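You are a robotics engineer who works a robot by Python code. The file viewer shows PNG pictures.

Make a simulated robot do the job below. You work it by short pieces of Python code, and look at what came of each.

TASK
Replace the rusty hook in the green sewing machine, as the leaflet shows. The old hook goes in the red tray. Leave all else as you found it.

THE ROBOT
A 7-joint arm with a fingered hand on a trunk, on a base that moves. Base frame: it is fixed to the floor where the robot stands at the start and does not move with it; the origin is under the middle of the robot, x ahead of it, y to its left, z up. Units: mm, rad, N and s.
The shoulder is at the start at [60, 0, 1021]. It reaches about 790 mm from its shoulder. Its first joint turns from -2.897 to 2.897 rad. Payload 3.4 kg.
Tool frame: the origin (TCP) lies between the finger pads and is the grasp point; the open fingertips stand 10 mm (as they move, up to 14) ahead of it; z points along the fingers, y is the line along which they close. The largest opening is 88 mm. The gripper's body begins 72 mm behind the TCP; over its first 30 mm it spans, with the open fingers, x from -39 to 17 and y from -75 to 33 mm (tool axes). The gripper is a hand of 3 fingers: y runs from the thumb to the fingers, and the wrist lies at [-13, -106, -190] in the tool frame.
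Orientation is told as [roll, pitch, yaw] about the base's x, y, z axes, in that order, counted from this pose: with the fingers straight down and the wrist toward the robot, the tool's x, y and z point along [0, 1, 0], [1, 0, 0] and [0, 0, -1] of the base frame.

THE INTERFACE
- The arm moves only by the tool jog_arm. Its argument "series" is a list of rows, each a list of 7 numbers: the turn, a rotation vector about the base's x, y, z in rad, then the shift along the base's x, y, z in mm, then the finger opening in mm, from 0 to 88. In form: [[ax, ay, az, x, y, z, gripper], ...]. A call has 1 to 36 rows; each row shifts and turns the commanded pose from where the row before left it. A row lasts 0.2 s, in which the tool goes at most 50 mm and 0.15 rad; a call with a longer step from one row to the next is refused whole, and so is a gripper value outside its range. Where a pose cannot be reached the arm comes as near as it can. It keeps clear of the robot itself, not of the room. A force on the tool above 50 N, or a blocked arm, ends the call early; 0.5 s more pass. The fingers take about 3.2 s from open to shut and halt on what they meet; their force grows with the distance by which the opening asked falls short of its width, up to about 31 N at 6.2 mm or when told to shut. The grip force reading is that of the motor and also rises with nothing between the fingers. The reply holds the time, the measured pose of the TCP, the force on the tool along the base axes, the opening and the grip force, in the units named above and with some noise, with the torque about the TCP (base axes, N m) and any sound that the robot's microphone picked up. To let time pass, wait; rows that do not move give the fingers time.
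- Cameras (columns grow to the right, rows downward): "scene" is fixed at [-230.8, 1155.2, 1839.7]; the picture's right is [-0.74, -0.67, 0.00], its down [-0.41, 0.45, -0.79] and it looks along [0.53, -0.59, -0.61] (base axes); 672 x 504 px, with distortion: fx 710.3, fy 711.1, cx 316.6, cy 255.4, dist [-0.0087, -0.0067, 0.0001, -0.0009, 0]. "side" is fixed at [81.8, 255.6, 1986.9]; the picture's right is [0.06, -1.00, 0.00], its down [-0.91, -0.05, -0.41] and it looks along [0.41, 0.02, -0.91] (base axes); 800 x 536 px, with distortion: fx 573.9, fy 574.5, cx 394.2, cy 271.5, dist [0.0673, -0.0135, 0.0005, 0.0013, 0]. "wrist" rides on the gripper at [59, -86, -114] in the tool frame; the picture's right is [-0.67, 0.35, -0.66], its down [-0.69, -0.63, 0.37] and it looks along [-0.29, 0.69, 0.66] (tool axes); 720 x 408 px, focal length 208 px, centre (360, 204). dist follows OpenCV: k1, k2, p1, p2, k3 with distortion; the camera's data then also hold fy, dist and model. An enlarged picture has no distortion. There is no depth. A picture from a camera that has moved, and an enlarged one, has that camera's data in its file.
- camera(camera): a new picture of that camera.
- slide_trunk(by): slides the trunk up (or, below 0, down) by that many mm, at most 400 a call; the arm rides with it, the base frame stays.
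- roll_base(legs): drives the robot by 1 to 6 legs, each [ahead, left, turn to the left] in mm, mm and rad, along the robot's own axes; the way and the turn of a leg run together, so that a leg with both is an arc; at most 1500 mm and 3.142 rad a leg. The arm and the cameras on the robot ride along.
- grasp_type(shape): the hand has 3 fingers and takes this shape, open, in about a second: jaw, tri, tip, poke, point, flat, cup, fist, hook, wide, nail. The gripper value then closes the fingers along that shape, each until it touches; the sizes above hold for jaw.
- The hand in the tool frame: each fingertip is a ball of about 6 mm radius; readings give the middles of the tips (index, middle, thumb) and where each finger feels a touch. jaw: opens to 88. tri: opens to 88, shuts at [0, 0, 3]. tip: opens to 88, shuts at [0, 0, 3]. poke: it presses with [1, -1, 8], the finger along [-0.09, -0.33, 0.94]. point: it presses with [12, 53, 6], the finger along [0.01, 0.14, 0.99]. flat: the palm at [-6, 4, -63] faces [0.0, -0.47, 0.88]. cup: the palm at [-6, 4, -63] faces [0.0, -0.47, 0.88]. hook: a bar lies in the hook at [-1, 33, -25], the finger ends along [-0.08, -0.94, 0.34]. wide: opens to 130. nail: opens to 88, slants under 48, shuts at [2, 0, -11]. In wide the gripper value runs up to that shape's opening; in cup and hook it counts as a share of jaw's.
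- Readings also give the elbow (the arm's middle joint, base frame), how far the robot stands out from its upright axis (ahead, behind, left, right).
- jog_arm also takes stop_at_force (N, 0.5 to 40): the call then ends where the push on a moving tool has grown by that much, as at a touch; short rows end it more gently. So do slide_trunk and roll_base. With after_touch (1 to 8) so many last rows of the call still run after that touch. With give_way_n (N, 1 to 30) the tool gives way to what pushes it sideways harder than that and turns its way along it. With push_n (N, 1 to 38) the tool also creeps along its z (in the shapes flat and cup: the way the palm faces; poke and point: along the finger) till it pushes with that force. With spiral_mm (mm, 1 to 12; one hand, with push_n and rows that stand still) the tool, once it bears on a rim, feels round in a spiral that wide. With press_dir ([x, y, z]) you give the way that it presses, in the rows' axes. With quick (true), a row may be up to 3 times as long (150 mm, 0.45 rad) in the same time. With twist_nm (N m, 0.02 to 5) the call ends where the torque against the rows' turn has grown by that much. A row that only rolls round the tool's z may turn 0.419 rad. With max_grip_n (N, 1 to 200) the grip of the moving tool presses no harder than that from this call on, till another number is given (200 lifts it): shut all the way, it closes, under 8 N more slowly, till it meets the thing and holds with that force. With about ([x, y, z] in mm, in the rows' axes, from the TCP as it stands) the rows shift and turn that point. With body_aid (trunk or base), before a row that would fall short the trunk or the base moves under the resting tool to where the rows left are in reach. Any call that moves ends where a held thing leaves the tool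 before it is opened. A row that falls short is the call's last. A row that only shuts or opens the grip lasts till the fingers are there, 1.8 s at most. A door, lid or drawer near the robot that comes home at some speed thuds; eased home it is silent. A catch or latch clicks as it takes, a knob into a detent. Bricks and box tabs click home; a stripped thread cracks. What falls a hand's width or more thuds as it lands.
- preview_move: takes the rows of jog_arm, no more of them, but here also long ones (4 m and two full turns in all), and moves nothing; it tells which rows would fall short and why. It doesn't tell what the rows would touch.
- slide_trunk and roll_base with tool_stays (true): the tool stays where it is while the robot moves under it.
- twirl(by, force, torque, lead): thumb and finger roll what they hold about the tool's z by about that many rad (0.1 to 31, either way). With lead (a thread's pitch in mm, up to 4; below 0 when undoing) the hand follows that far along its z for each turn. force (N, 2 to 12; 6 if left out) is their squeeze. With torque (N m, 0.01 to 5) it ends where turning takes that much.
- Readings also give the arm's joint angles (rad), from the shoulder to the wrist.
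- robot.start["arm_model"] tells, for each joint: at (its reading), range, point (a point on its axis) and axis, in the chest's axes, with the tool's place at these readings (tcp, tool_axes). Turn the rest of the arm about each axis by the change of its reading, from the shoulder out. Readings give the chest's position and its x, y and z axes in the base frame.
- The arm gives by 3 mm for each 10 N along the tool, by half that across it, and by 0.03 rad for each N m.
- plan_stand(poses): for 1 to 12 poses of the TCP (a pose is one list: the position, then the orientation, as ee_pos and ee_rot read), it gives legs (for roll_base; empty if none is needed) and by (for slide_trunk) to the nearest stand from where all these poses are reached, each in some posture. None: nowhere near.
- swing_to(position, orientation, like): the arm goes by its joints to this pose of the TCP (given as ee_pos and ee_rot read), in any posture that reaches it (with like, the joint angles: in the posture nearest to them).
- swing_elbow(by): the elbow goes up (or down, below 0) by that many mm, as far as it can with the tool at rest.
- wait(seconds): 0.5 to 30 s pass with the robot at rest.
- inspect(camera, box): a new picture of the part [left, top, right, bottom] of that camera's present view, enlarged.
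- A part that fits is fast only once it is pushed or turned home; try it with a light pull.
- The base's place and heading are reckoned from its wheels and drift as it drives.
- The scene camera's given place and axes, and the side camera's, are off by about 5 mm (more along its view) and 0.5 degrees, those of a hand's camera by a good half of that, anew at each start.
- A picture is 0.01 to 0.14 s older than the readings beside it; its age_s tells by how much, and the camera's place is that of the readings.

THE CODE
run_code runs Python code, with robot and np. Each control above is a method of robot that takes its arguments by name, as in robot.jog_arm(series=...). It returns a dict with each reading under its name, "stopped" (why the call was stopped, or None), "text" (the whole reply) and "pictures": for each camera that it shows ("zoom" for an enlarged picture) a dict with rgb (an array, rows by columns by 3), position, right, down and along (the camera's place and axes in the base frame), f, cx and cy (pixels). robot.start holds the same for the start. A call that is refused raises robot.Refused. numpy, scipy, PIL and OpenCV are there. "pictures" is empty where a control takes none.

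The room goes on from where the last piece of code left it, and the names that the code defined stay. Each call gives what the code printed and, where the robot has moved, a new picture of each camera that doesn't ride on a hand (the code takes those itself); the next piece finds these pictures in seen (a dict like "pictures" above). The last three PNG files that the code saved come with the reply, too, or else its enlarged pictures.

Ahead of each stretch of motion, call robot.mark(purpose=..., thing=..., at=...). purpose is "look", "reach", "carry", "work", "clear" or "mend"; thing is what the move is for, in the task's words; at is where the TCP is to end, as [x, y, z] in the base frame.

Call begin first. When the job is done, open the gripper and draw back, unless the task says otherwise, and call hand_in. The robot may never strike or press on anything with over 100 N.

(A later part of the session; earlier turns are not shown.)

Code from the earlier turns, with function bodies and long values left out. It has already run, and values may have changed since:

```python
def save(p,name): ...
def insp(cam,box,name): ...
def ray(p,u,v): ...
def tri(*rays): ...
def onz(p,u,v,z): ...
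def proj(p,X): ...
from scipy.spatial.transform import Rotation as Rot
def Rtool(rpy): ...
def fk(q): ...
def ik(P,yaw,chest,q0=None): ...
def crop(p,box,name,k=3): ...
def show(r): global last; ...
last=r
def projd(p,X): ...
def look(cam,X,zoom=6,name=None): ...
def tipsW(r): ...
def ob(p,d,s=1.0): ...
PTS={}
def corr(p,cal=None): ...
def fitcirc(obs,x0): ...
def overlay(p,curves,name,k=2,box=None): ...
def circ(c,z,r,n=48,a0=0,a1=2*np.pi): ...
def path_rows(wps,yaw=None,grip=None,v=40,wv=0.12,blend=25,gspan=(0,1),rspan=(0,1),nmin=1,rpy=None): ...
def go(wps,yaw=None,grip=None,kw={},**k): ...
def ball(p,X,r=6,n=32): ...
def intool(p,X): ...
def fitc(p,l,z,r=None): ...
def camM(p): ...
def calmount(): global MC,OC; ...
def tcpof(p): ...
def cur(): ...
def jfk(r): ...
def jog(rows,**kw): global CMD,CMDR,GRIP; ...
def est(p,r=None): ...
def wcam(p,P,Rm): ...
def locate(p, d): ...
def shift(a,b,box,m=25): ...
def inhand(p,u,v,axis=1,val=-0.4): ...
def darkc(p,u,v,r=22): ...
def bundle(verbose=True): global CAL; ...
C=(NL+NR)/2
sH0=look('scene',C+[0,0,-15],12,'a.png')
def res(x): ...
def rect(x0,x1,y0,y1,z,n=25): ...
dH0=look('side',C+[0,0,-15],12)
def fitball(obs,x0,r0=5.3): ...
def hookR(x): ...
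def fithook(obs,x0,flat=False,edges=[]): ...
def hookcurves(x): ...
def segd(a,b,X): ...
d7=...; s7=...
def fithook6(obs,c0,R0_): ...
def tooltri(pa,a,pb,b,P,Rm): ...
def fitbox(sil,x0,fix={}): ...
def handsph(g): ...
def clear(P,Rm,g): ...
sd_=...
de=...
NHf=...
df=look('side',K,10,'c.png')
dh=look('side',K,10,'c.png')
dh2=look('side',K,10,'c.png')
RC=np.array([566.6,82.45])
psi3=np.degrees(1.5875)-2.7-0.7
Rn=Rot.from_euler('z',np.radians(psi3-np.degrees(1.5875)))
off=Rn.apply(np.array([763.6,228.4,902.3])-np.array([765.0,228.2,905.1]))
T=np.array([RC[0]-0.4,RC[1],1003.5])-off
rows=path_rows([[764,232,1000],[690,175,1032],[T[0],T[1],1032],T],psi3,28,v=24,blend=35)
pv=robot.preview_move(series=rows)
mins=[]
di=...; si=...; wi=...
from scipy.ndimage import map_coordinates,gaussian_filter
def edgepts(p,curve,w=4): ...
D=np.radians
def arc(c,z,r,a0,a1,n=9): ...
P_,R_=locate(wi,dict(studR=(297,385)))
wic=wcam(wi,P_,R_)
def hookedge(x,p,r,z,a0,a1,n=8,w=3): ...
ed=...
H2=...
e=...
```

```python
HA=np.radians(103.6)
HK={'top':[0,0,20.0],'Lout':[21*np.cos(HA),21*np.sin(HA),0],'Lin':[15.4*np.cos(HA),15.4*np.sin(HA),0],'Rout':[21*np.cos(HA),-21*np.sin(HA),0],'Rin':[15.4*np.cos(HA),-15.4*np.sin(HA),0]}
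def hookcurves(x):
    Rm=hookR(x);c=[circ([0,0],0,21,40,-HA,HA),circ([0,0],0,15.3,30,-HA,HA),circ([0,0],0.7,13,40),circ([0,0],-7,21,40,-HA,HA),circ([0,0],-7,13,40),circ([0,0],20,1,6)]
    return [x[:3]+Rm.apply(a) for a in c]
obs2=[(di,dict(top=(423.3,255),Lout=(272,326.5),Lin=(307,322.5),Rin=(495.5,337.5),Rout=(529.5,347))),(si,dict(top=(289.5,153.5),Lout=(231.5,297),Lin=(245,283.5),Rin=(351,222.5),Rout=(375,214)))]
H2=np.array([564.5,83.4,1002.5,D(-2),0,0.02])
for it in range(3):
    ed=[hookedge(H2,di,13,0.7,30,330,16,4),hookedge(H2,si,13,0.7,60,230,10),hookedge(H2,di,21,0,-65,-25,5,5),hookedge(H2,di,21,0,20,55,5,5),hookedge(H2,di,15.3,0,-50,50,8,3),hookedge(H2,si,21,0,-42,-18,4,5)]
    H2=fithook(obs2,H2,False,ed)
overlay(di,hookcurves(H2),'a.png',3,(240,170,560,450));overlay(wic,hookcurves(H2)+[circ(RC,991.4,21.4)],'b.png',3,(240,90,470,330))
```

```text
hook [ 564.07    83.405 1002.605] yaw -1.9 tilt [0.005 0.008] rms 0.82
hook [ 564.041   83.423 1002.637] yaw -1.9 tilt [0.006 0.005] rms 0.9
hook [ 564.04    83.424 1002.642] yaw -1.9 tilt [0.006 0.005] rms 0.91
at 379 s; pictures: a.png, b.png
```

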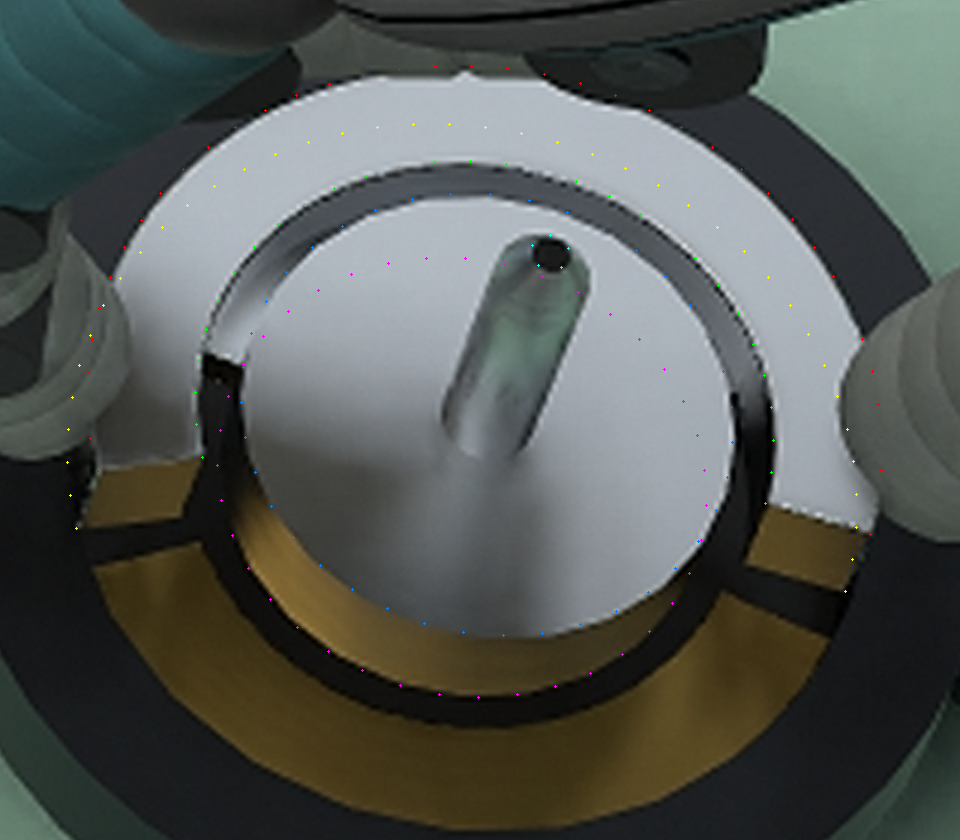

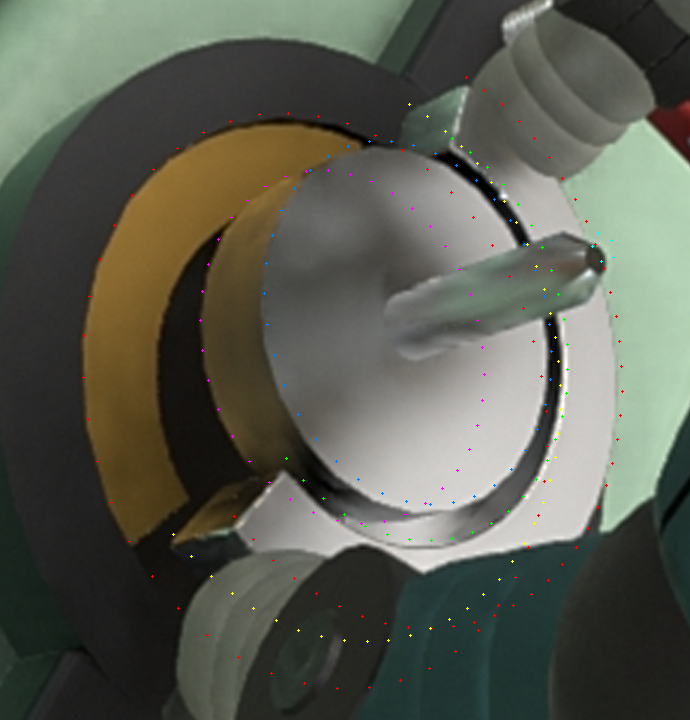

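```python
def track(pairs,X):
    J=[];b=[]
    for a,b_,box in pairs:
        s_,m=shift(a,b_,box,40);q=corr(a);J.append(np.array([proj(q,X+e)-proj(q,X) for e in np.eye(3)]).T);b.append(s_);print(s_,round(m,3))
    return np.linalg.lstsq(np.vstack(J),np.concatenate(b),rcond=None)[0]
jog([[0,0,-0.006,1.4,-0.5,-1.5,28],[0,0,-0.004,0.7,-0.3,-1.1,28],[0,0,0,0,0,-0.5,28],[0,0,0,0,0,0,28],[0,0,0,0,0,0,28]])
sj=look('scene',C+[0,0,-10],12,'a.png');dj=look('side',C+[0,0,-10],12,'c.png')
mv=track([(di,dj,(380,235,460,330)),(si,sj,(268,195,305,260))],H2[:3]);print(mv,H2[:3]+mv)
```

```text
clock: 380.5
ee_pos: [570.0, 82.6, 1003.6]
ee_rot: [-0.003, 0.002, 1.519]
force: [0.3, 0.6, 0.4]
mean force: [0.1, 0.35, 0.07]
torque: [0.06, 0.01, 0.04]
finger_gap: 36.7
gripper_force: 4.8
shape: tip
fingertips: [[-0.3, 25.3, 3.7], [-7.3, -1.7, -47.0], [1.7, -24.6, 3.2]]
touch: [[0.6, 21.3, 3.0], -, [0.6, -20.0, 3.0]]
joint angles: [1.283, 0.209, 0.819, 1.791, 0.438, 1.484, -2.068]
joints allow a turn about the tool's z of: [5.061, -1.745]
CMD [ 569.69   81.37 1003.2 ] [0.0, 0.0, 1.5182] fk-cmd [0.92 1.43 0.51] [-0.0026, 0.002, 1.5182] stopped None
[-0.375 -4.75 ] 0.978
[-8.75   7.875] 0.978
[ 2.235 -0.46  -2.87 ] [566.275  82.965 999.772]
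at 381 s; pictures: scene, side, a.png, c.png
```

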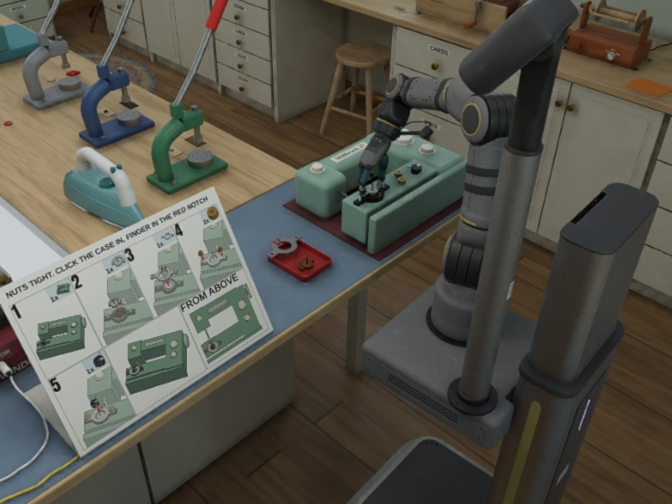

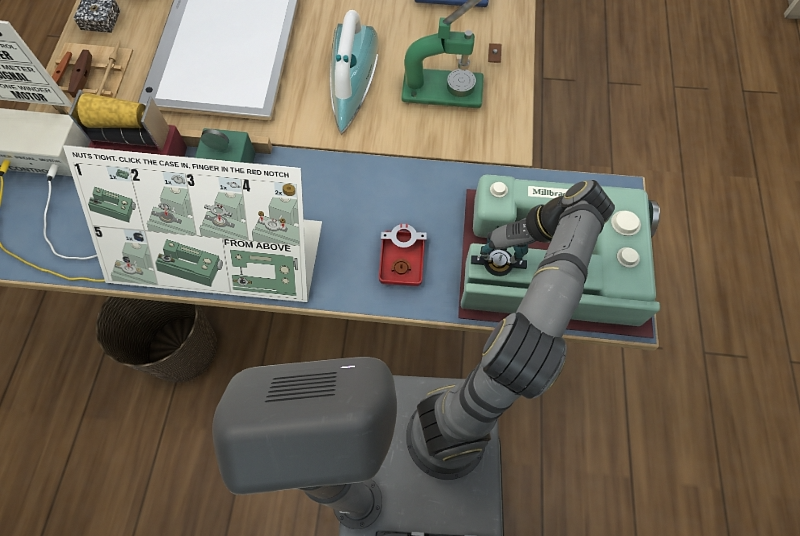

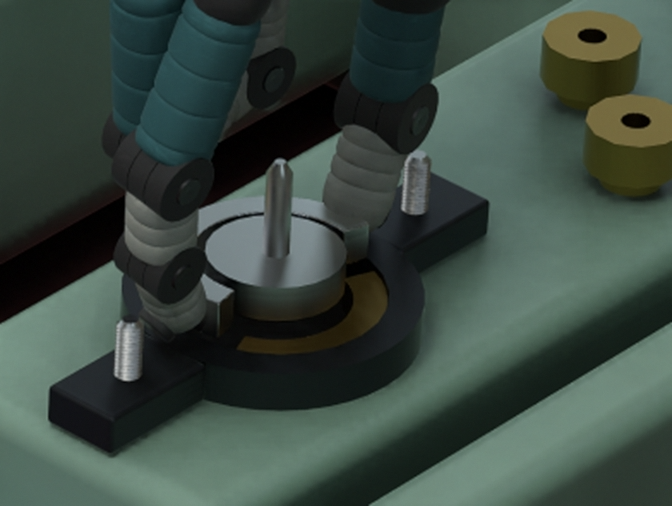

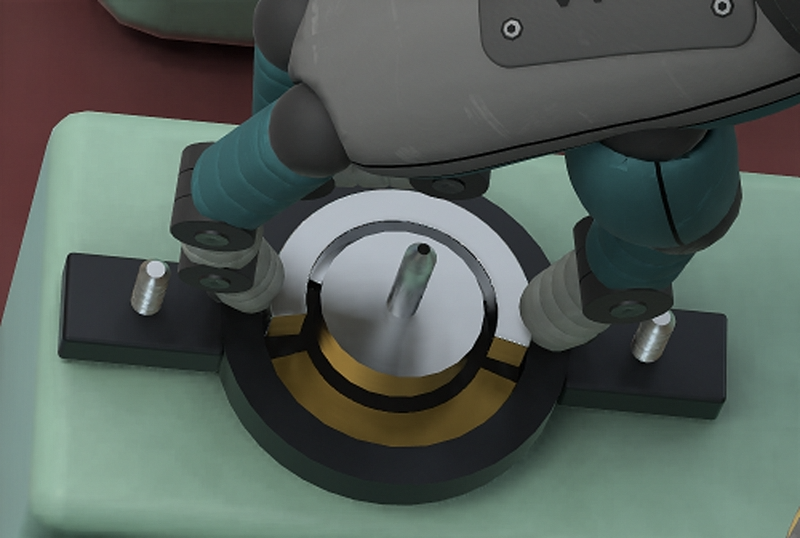

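```python
jog([[0,0,0.012,0.05,-0.3,-0.6,28],[0,0,0.008,0.05,-0.15,-0.5,28],[0,0,0,0,0,-0.5,28],[0,0,0,0,0,0,28],[0,0,0,0,0,0,28],[0,0,0,0,0,0,28]])
sk=look('scene',C+[0,0,-10],12,'a.png');dk=look('side',C+[0,0,-10],12,'c.png')
mv=track([(di,dk,(380,235,460,330)),(si,sk,(268,195,305,260))],H2[:3]);print(mv,H2[:3]+mv)
H3=np.r_[H2[:3]+mv,D(-3),H2[4:]];overlay(dk,hookcurves(H3)+[circ([566.8,82.5],991.45,21.4)],'b.png',3,(240,170,560,450))
```

```text
clock: 382.3
ee_pos: [568.7, 81.8, 1002.8]
ee_rot: [-0.003, -0.001, 1.537]
force: [-0.1, 0.8, 1.5]
mean force: [-0.01, 0.14, 2.22]
torque: [0.05, 0.02, 0.0]
finger_gap: 35.7
gripper_force: 9.7
shape: tip
fingertips: [[-1.3, 24.6, 3.2], [-7.0, -1.4, -48.4], [-0.4, -23.7, 1.9]]
touch: [[-0.1, 22.9, 3.5], -, [0.9, -20.1, 1.8]]
joint angles: [1.278, 0.223, 0.82, 1.782, 0.426, 1.491, -2.077]
joints allow a turn about the tool's z of: [5.236, -1.745]
CMD [ 569.79   80.92 1001.6 ] [0.0, 0.0, 1.5382] fk-cmd [0.84 1.11 1.29] [-0.003, -0.0004, 1.5379] stopped None
[ 1.25  -5.125] 0.985
[-8.875  8.625] 0.988
[ 2.518 -0.798 -3.304] [566.558  82.627 999.338]
at 382 s; pictures: scene, side, a.png, c.png, b.png
```

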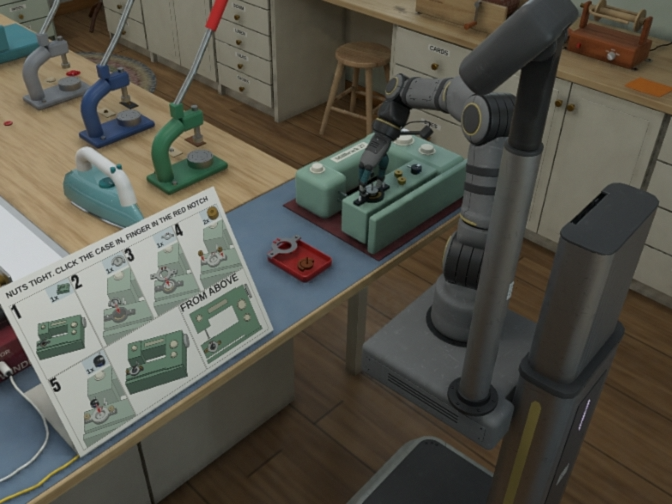

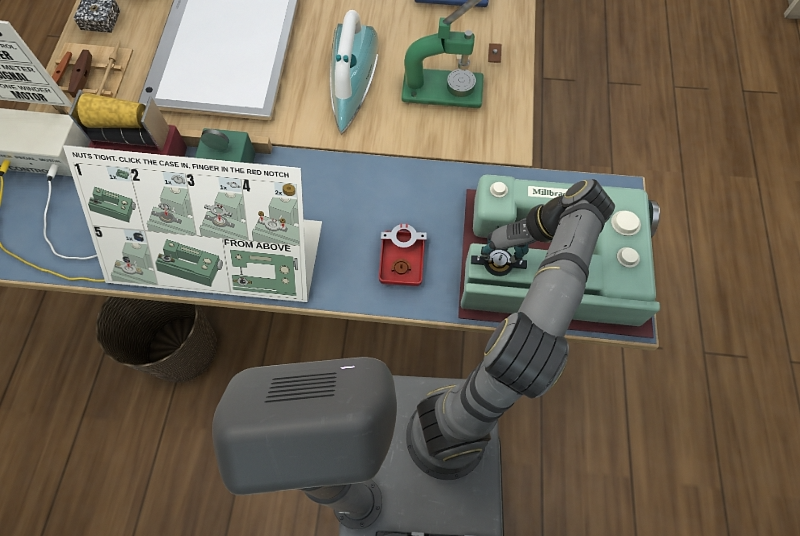

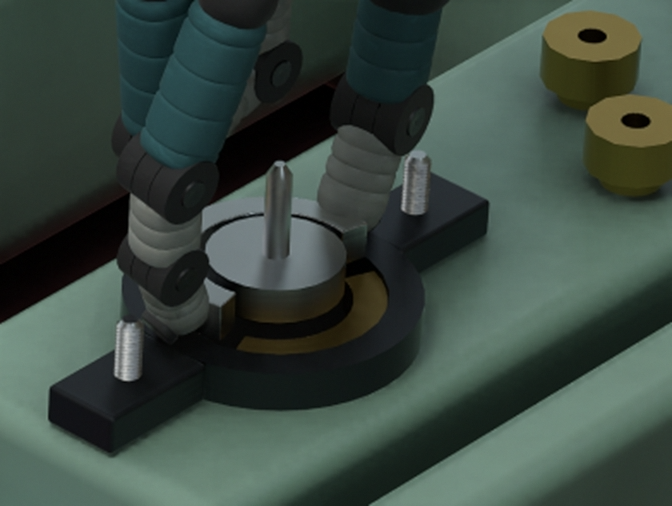

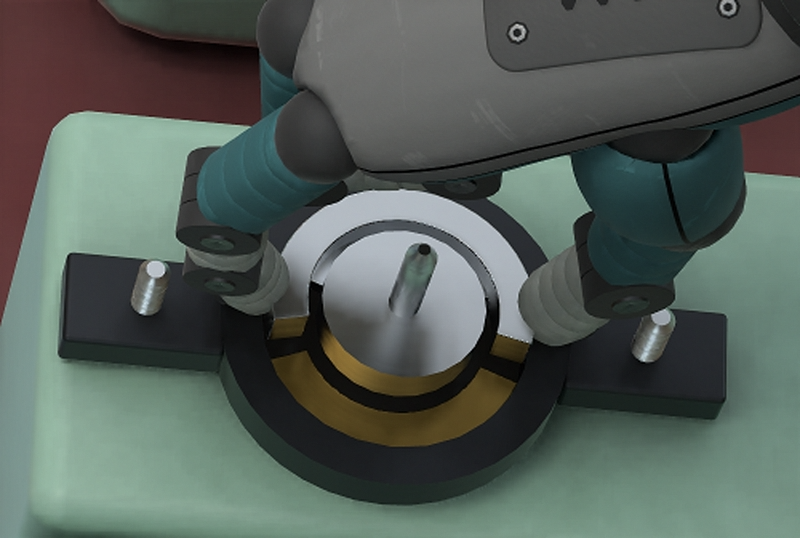

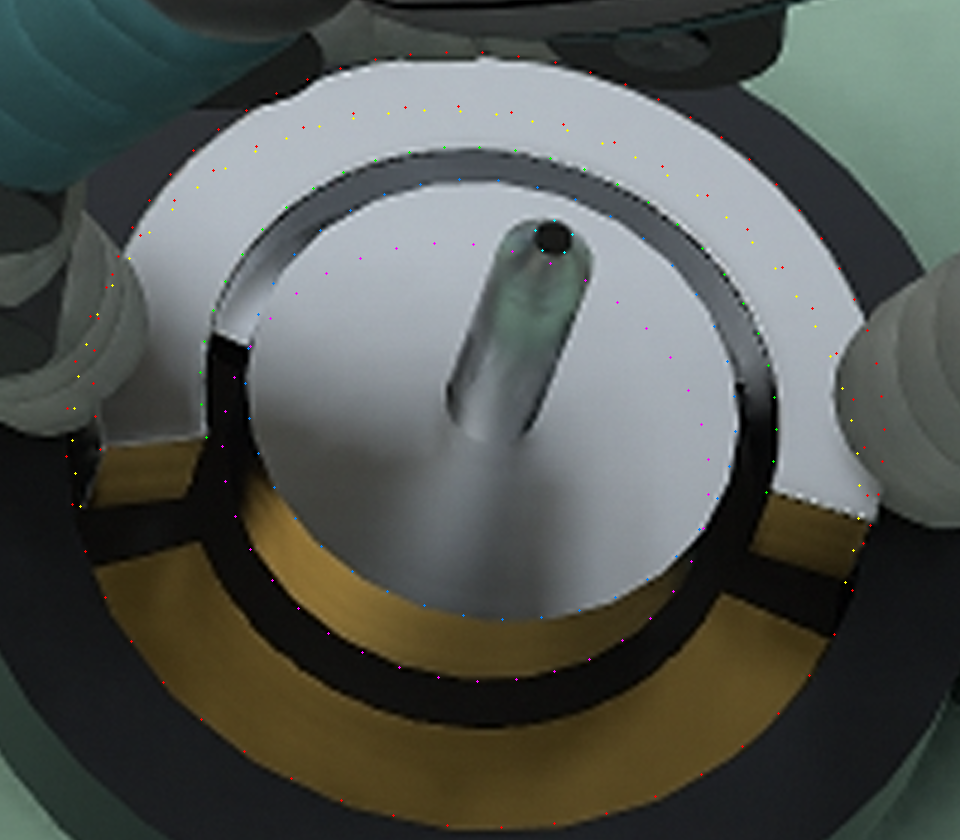

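```python
jog([[0,0,0,-0.4,0,0.5,28],[0,0,0,0,0,0,28],[0,0,0,0,0,0,28],[0,0,0,0,0,0,28]],max_grip_n=5)
sl=look('scene',C+[0,0,-10],12);dl=look('side',C+[0,0,-10],12)
mv=track([(di,dl,(380,235,460,330)),(si,sl,(268,195,305,260))],H2[:3]);h=H2[:3]+mv;print(h)
if abs(h[1]-82.52)<0.35 and 565.8<h[0]<566.95:
    jog([[0,0,0,0,0,0,45],[0,0,0,0,0,0,45]])
sl=look('scene',C+[0,0,-10],12,'a.png');dl=look('side',C+[0,0,-10],12,'c.png');wl=look('wrist',C+[0,0,-14],3.3,'b.png')
```

```text
clock: 383.9
ee_pos: [568.4, 82.1, 1002.7]
ee_rot: [-0.003, 0.0, 1.537]
force: [1.0, -0.9, 0.9]
mean force: [0.8, -0.36, 1.14]
torque: [0.04, 0.01, -0.01]
finger_gap: 38.0
gripper_force: 2.9
shape: tip
fingertips: [[-0.1, 25.0, 2.8], [-7.1, -3.5, -46.0], [0.4, -25.1, 2.3]]
touch: [[1.0, 21.9, 3.9], -, [-0.3, -19.8, 1.7]]
joint angles: [1.279, 0.218, 0.82, 1.785, 0.428, 1.491, -2.079]
joints allow a turn about the tool's z of: [5.236, -1.745]
CMD [ 569.39   80.92 1002.1 ] [0.0, 0.0, 1.5382] fk-cmd [0.95 1.4  1.01] [-0.0036, 0.0012, 1.5382] stopped None
[ 2.5  -3.25] 0.98
[-7.  9.] 0.992
[566.268  82.427 999.284]
clock: 385.1
ee_pos: [569.5, 82.3, 1002.1]
ee_rot: [-0.003, 0.0, 1.537]
force: [0.0, -0.7, 0.6]
mean force: [0.12, -0.24, 0.53]
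torque: [0.03, -0.03, 0.01]
finger_gap: 44.1
gripper_force: 0.1
shape: tip
fingertips: [[0.0, 29.3, 3.4], [-7.1, -3.5, -46.0], [-0.4, -27.7, 1.8]]
joint angles: [1.278, 0.218, 0.82, 1.787, 0.429, 1.489, -2.077]
joints allow a turn about the tool's z of: [5.236, -1.745]
CMD [ 569.39   80.92 1002.1 ] [0.0, 0.0, 1.5382] fk-cmd [0.99 2.14 0.54] [-0.0024, 0.0005, 1.5365] stopped None
at 385 s; pictures: scene, side, a.png, c.png, b.png
```

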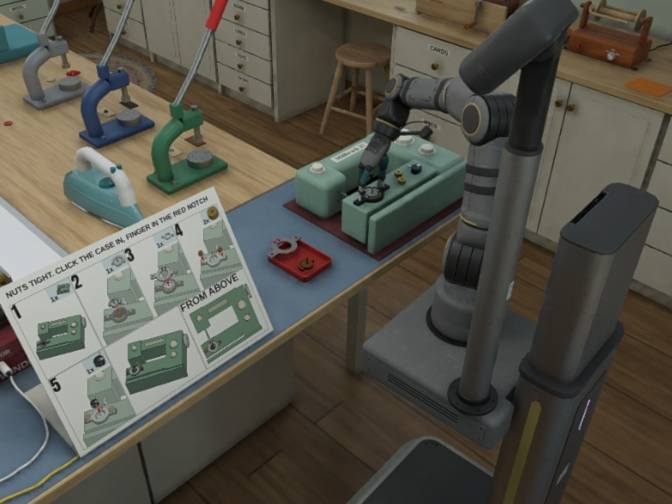

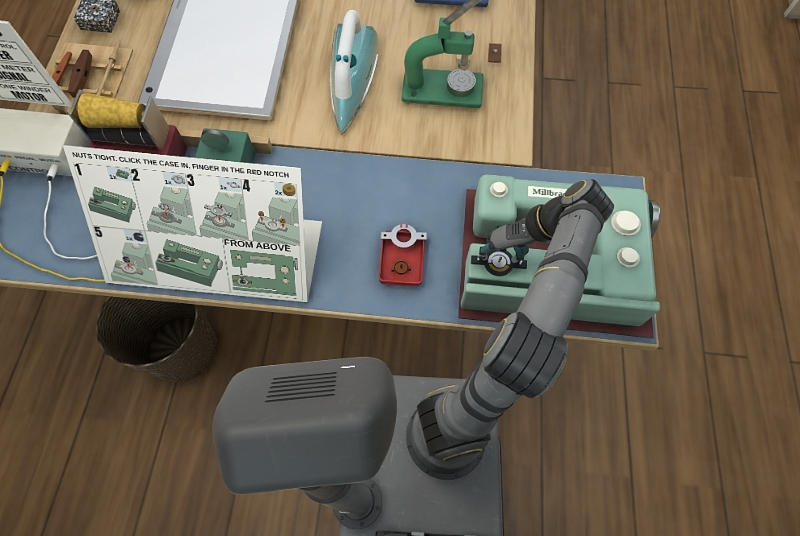

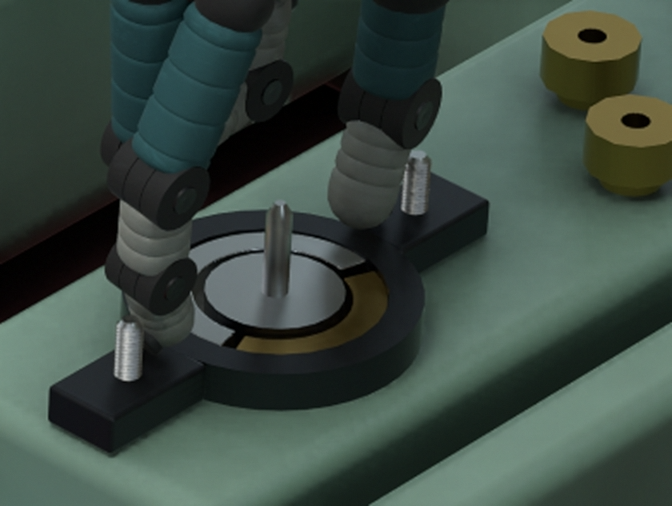

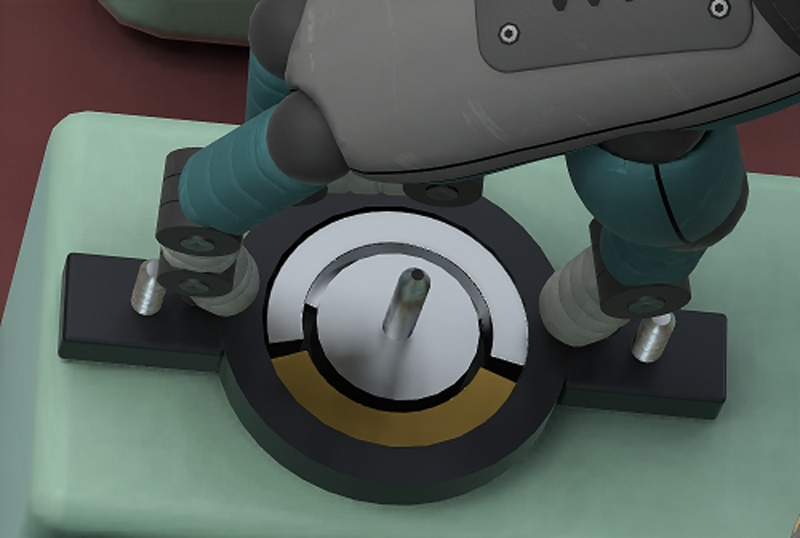

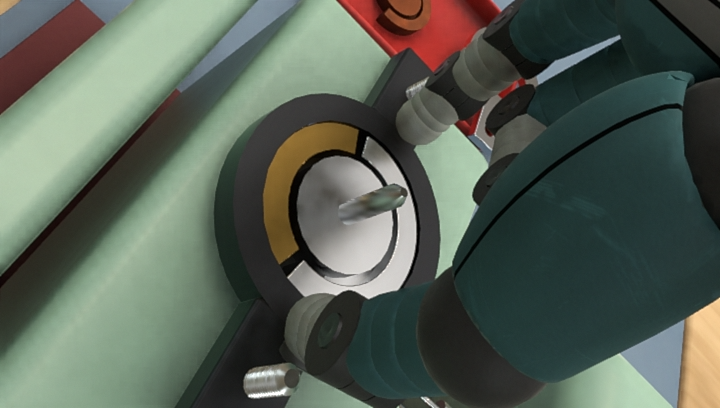

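```python
obs3=[(dl,dict(top=(416.5,273.5),Lout=(270,344),Lin=(304,340),Rin=(491,357),Rout=(524,366))),(sl,dict(top=(281,202),Lout=(223,345),Lin=(237,331),Rin=(341,270),Rout=(366,261)))]
H4=np.array([566.5,82.5,990.7,D(-3),0,0])
for it in range(2):
    ed=[hookedge(H4,dl,13,0.7,30,330,16,3),hookedge(H4,sl,13,0.7,40,250,10),hookedge(H4,dl,21,0,-95,95,12,3)]
    H4=fithook(obs3,H4,False,ed)
KR=np.array([658,270,902.])
sRg=look('scene',KR,9,'a.png');dRg=look('side',KR,9,'b.png')
```

```text
hook [566.656  82.027 990.598] yaw -2.2 tilt [0.002 0.002] rms 0.58
hook [566.676  82.007 990.565] yaw -2.2 tilt [0.001 0.002] rms 0.57
at 385 s; pictures: a.png, b.png
```

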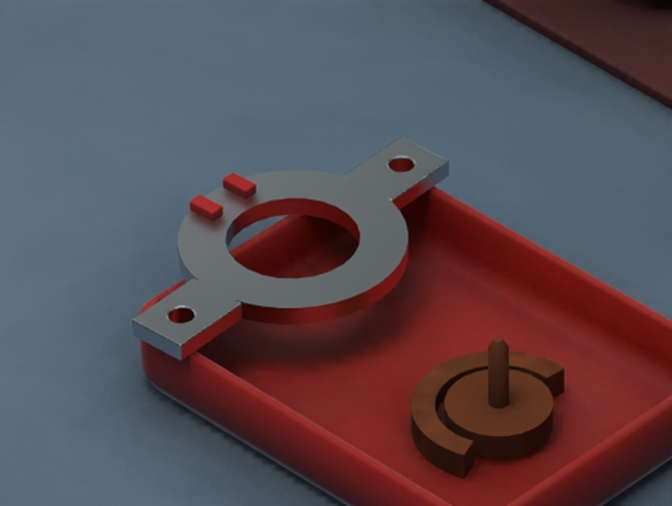

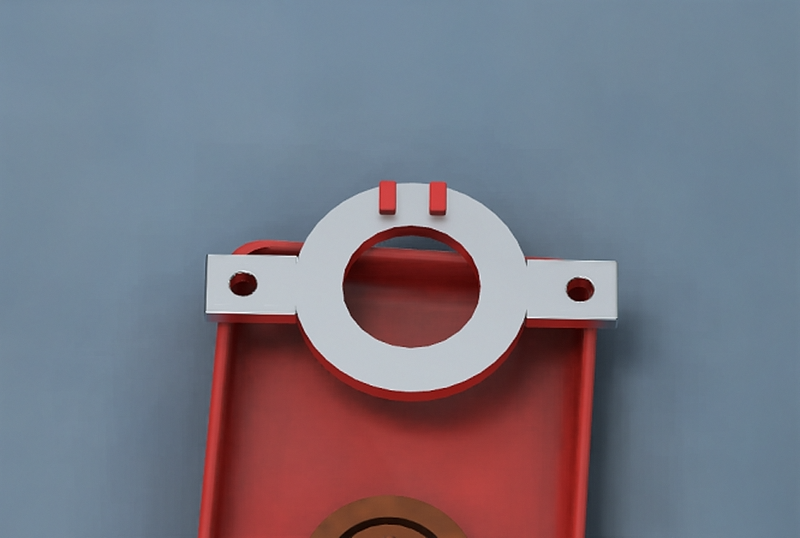

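```python
hL=tri(ray(corr(dRg),243,283),ray(corr(sRg),181,315))[0];hR=tri(ray(corr(dRg),580,289.5),ray(corr(sRg),401,164))[0]
rc=(hL+hR)/2;ra=np.degrees(np.arctan2(*(hL-hR)[[1,0]]));print(hL,hR,rc,ra)
psi=D(43);tx=np.array([-np.sin(psi),np.cos(psi)]);ty=np.array([np.cos(psi),np.sin(psi)])
T_=rc[:2]-0.7*tx+1.2*ty;print(T_)
CMD=np.array([569.6,82.2,1002.1])
robot.mark(purpose='clear',thing='new hook',at=[569.6,82.2,1035])
rows=path_rows([[569.6,82.2,1040],[635,215,1040],[T_[0],T_[1],985],[T_[0],T_[1],920]],43,66,v=36,blend=25,rspan=(0.12,0.85),gspan=(0.2,0.9))
pv=robot.preview_move(series=rows);print(pv['text'])
if 'every row is in reach' in pv['text']:
    robot.mark(purpose='reach',thing='ring over the hook',at=[float(T_[0]),float(T_[1]),905])
    jog(rows)
    wm=look('wrist',KR+[0,0,5],2.7,'b.png');sm=look('scene',KR,9,'a.png');dm=look('side',KR,9,'c.png');print(est(wm)[0])
    PTS['rhL']=hL;PTS['rhR']=hR;print(proj(corr(wm),hL),proj(corr(wm),hR))
```

```text
[658.154 308.875 902.966] [660.811 228.798 903.327] [659.482 268.837 903.147] 91.90080004061703
[660.838 269.143]
every row is in reach
fingertips at the last pose, as now bent (base frame): [[681.0, 289.0, 917.0], [663.0, 262.0, 966.0], [640.0, 250.0, 918.0]]
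clock: 388.2
ee_pos: [660.4, 270.4, 919.8]
ee_rot: [-0.001, -0.001, 0.75]
force: [0.1, 0.2, 0.5]
torque: [0.0, -0.01, 0.03]
finger_gap: 64.9
gripper_force: 0.1
shape: tip
fingertips: [[0.3, 39.5, 3.5], [-7.1, -2.5, -40.0], [-0.2, -38.7, 2.0]]
joint angles: [0.876, 0.265, 1.004, 2.084, 0.422, 0.431, -1.035]
joints allow a turn about the tool's z of: [0.349, -2.793]
CMD [660.84 269.14 920.  ] [0.0, 0.0, 0.7505] fk-cmd [ 1.89  2.   -0.23] [-0.0007, -0.0004, 0.7522] stopped None
[661.166 270.101 919.216]
[321.472  83.5  ] [396.945 371.891]
at 388 s; pictures: scene, side, b.png, a.png, c.png
```

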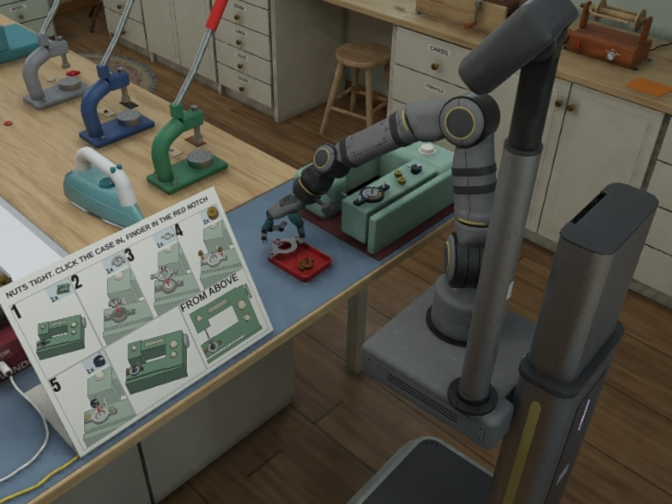

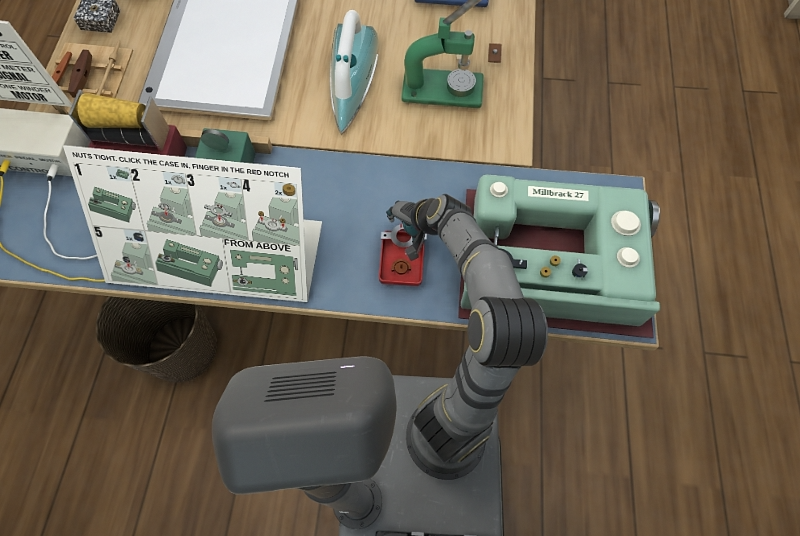

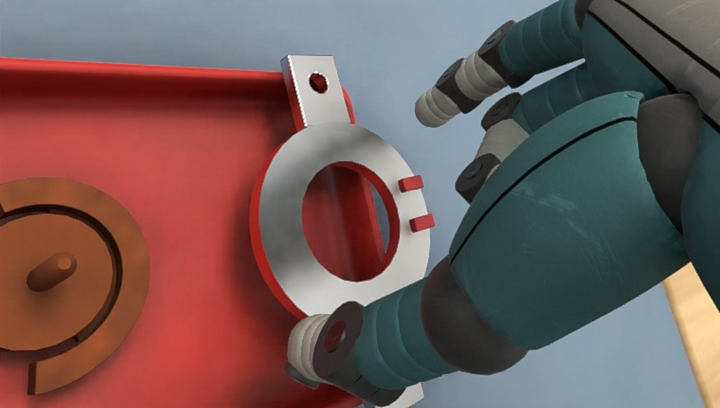

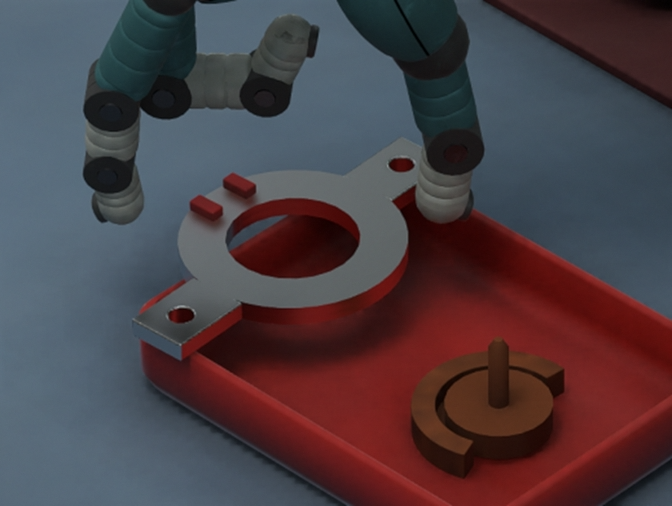

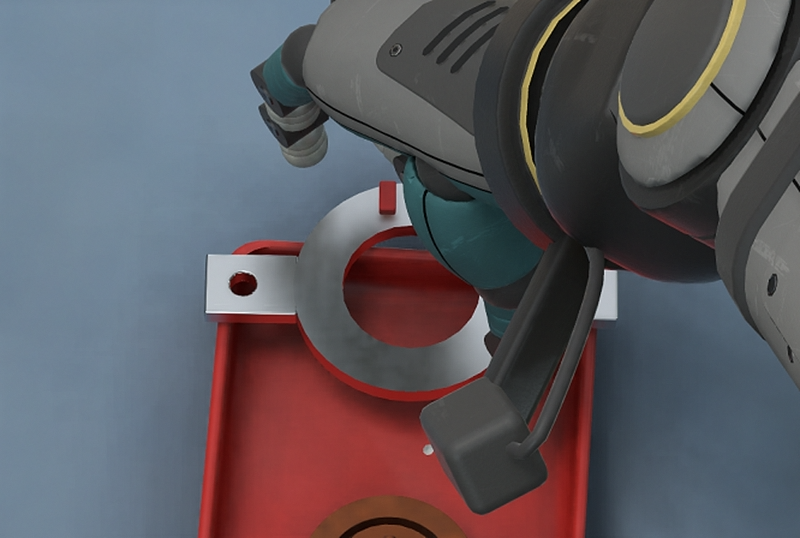

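```python
P_,R_=locate(wm,dict(rhL=(318.5,82.5)));print(P_)
CMD=0.7*P_+0.3*CMD
go([[T_[0]-0.2,T_[1]+0.1,905.3]],43,66,v=8)
jog([[0,0,0,0,0,0,42]]*3,max_grip_n=10)
t_=last.get('touch')
if last['gripper_force']>4 and t_ and t_[0] and t_[2] and t_[0][1]-t_[2][1]>52:
    robot.mark(purpose='carry',thing='ring over the hook',at=[568,83,999])
    jog([[0,0,0,0,0,d,42] for d in (2,4,6,7,6)])
wn=look('wrist',CMD+[0,0,-2],2.7,'b.png');sn=look('scene',KR,9,'a.png');dn=look('side',KR,9,'c.png');print(est(wn)[0])
```

```text
est [661.166 270.101 919.216] corr [ 0.121 -0.582 -0.148] res 1.3
[661.288 269.519 919.069]
clock: 389.2
ee_pos: [659.7, 267.8, 905.0]
ee_rot: [-0.001, -0.001, 0.75]
force: [-0.5, 0.2, -0.8]
torque: [-0.01, 0.0, 0.01]
finger_gap: 64.9
gripper_force: 0.1
shape: tip
fingertips: [[0.3, 39.5, 3.5], [-7.1, -2.5, -40.0], [-0.2, -38.7, 2.0]]
joint angles: [0.862, 0.302, 0.988, 2.105, 0.408, 0.387, -1.047]
joints allow a turn about the tool's z of: [0.349, -2.967]
CMD [660.64 269.24 905.3 ] [0.0, 0.0, 0.7505] fk-cmd [0.26 0.11 0.15] [0.0011, 0.0015, 0.751] stopped None
clock: 390.7
ee_pos: [659.9, 267.9, 905.2]
ee_rot: [-0.001, -0.001, 0.75]
force: [0.3, -1.0, 0.3]
mean force: [0.07, 0.03, 0.25]
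torque: [-0.01, 0.0, 0.01]
finger_gap: 49.1
gripper_force: 10.1
shape: tip
fingertips: [[0.2, 28.9, 4.1], [-7.5, -3.1, -45.2], [-0.9, -32.2, 3.1]]
touch: [[0.3, 26.8, 3.4], -, [0.3, -27.4, 2.6]]
joint angles: [0.864, 0.302, 0.99, 2.103, 0.41, 0.387, -1.047]
joints allow a turn about the tool's z of: [0.349, -2.967]
CMD [660.64 269.24 905.3 ] [0.0, 0.0, 0.7505] fk-cmd [1.1  0.23 1.11] [0.0013, -0.0013, 0.7492] stopped None
clock: 392.1
ee_pos: [660.7, 270.4, 930.4]
ee_rot: [-0.001, -0.001, 0.75]
force: [0.0, -0.4, -0.4]
torque: [0.02, -0.03, 0.02]
finger_gap: 48.8
gripper_force: 10.5
shape: tip
fingertips: [[-1.0, 29.1, 3.2], [-7.5, -2.5, -48.5], [-0.9, -32.2, 3.1]]
touch: [[-1.1, 26.1, 3.3], -, [0.2, -28.1, 2.6]]
joint angles: [0.908, 0.229, 1.025, 2.075, 0.45, 0.469, -1.042]
joints allow a turn about the tool's z of: [0.349, -2.793]
CMD [660.64 269.24 930.3 ] [0.0, 0.0, 0.7505] fk-cmd [ 1.75 -0.18  0.53] [-0.0002, -0.0014, 0.7476] stopped None
[660.929 269.133 930.5  ]
at 392 s; pictures: scene, side, b.png, a.png, c.png
```

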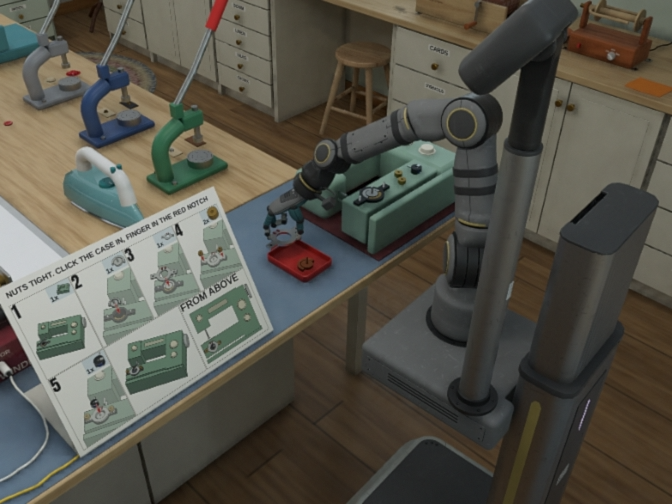

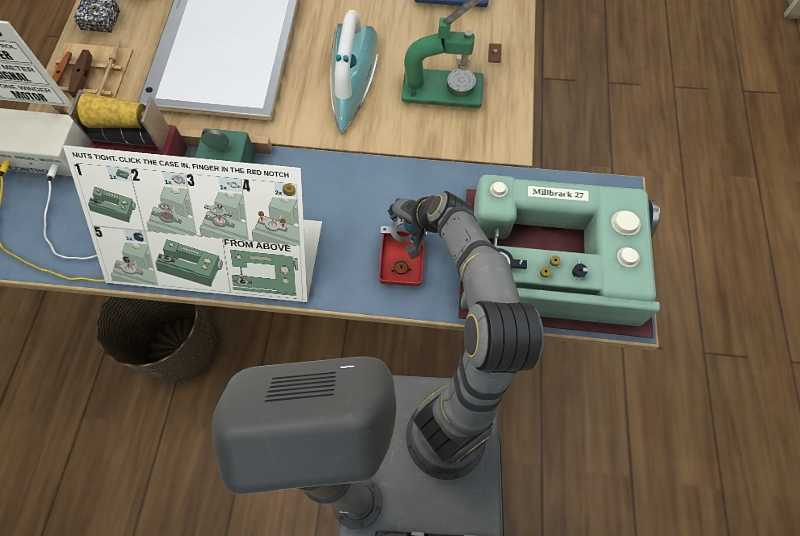

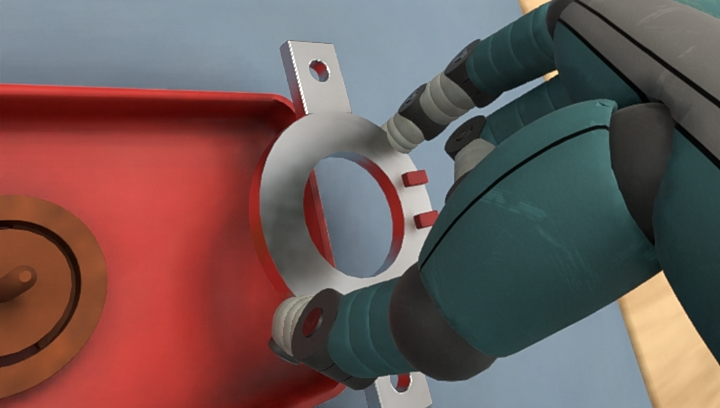

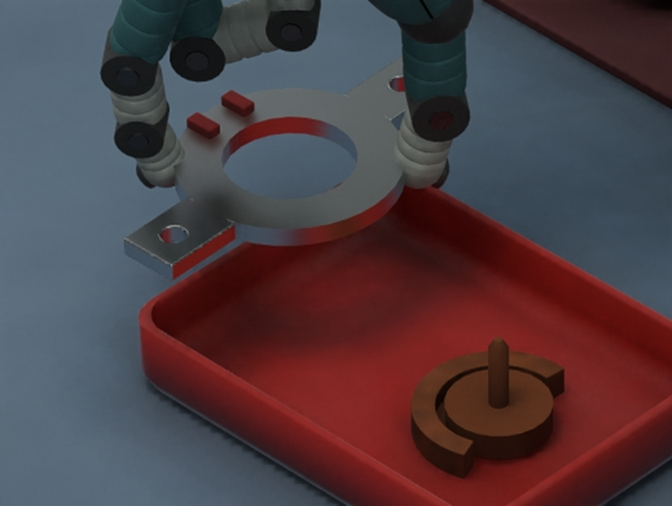

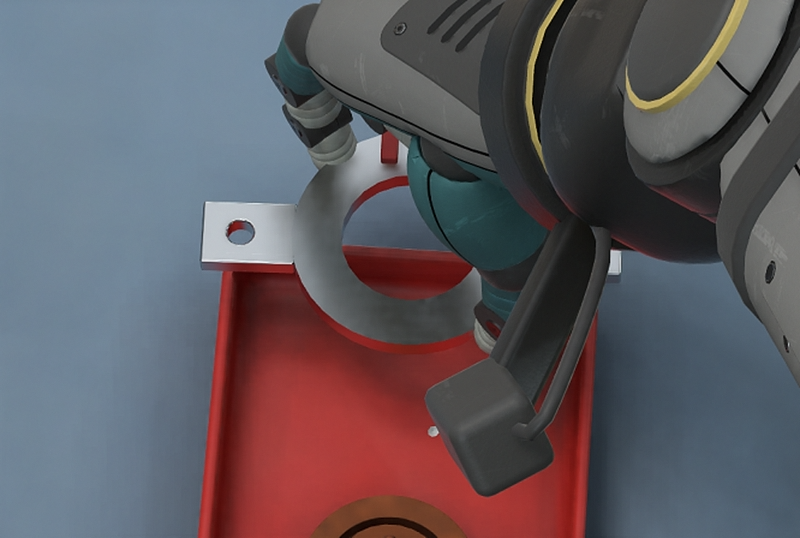

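```python
P_,R_=est(wn);wnc=wcam(wn,P_,R_)
hL=tri(ray(corr(dn),240,232),ray(corr(sn),174,233.5),ray(corr(wnc),319.5,70.5))[0];hR=tri(ray(corr(sn),401,84),ray(corr(wnc),401,381.5))[0]
rc=(hL+hR)/2;ra=np.arctan2(*(hL-hR)[[1,0]]);print(hL,hR,rc,np.degrees(ra))
SL,SR=PTS['studL'],PTS['studR'];SC=(SL+SR)/2;sa_=np.arctan2(*(SL-SR)[[1,0]]);dpsi=sa_-ra;print(np.degrees(sa_),np.degrees(dpsi))
off=Rot.from_euler('z',dpsi).apply(rc-P_);T=np.array([SC[0],SC[1],1011.5])-off;print(T)
CMD=P_.copy()
rows=path_rows([[660.9,269,990],[632,212,1042],[T[0],T[1],1042],T],43+np.degrees(dpsi),42,v=30,blend=22)
pv=robot.preview_move(series=rows);print(pv['text'])
if 'every row is in reach' in pv['text']:
    jog(rows)
    wo=look('wrist',CMD+[0,0,-2],2.6,'b.png');so=look('scene',C+[0,0,-8],10,'a.png');do=look('side',C+[0,0,-8],10,'c.png');print(est(wo)[0])
```

```text
[658.712 309.476 927.872] [661.542 227.876 927.08 ] [660.127 268.676 927.476] 91.98610777179633
87.11137977233635 -4.874727999459975
[ 567.776   82.668 1014.525]
every row is in reach
fingertips at the last pose, as now bent (base frame): [[590.0, 100.0, 1011.0], [570.0, 76.0, 1064.0], [542.0, 63.0, 1012.0]]
clock: 395.4
ee_pos: [565.7, 81.1, 1012.9]
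ee_rot: [0.001, -0.004, 0.668]
force: [0.3, 0.0, -0.7]
torque: [0.0, -0.02, 0.02]
finger_gap: 48.1
gripper_force: 9.7
shape: tip
fingertips: [[0.1, 28.9, 3.1], [-7.5, -2.5, -48.5], [-1.3, -33.7, 2.7]]
touch: [[0.0, 25.9, 3.1], -, [-0.9, -29.1, 2.0]]
joint angles: [1.199, -0.222, 0.527, 2.126, 0.819, 1.176, -1.651]
joints allow a turn about the tool's z of: [4.189, -2.443]
CMD [ 567.78   82.67 1014.52] [0.0, 0.0, 0.6654] fk-cmd [-0.25 -0.71  0.86] [0.0017, -0.004, 0.6658] stopped None
[ 566.687   81.248 1014.5  ]
at 395 s; pictures: scene, side, b.png, a.png, c.png
```

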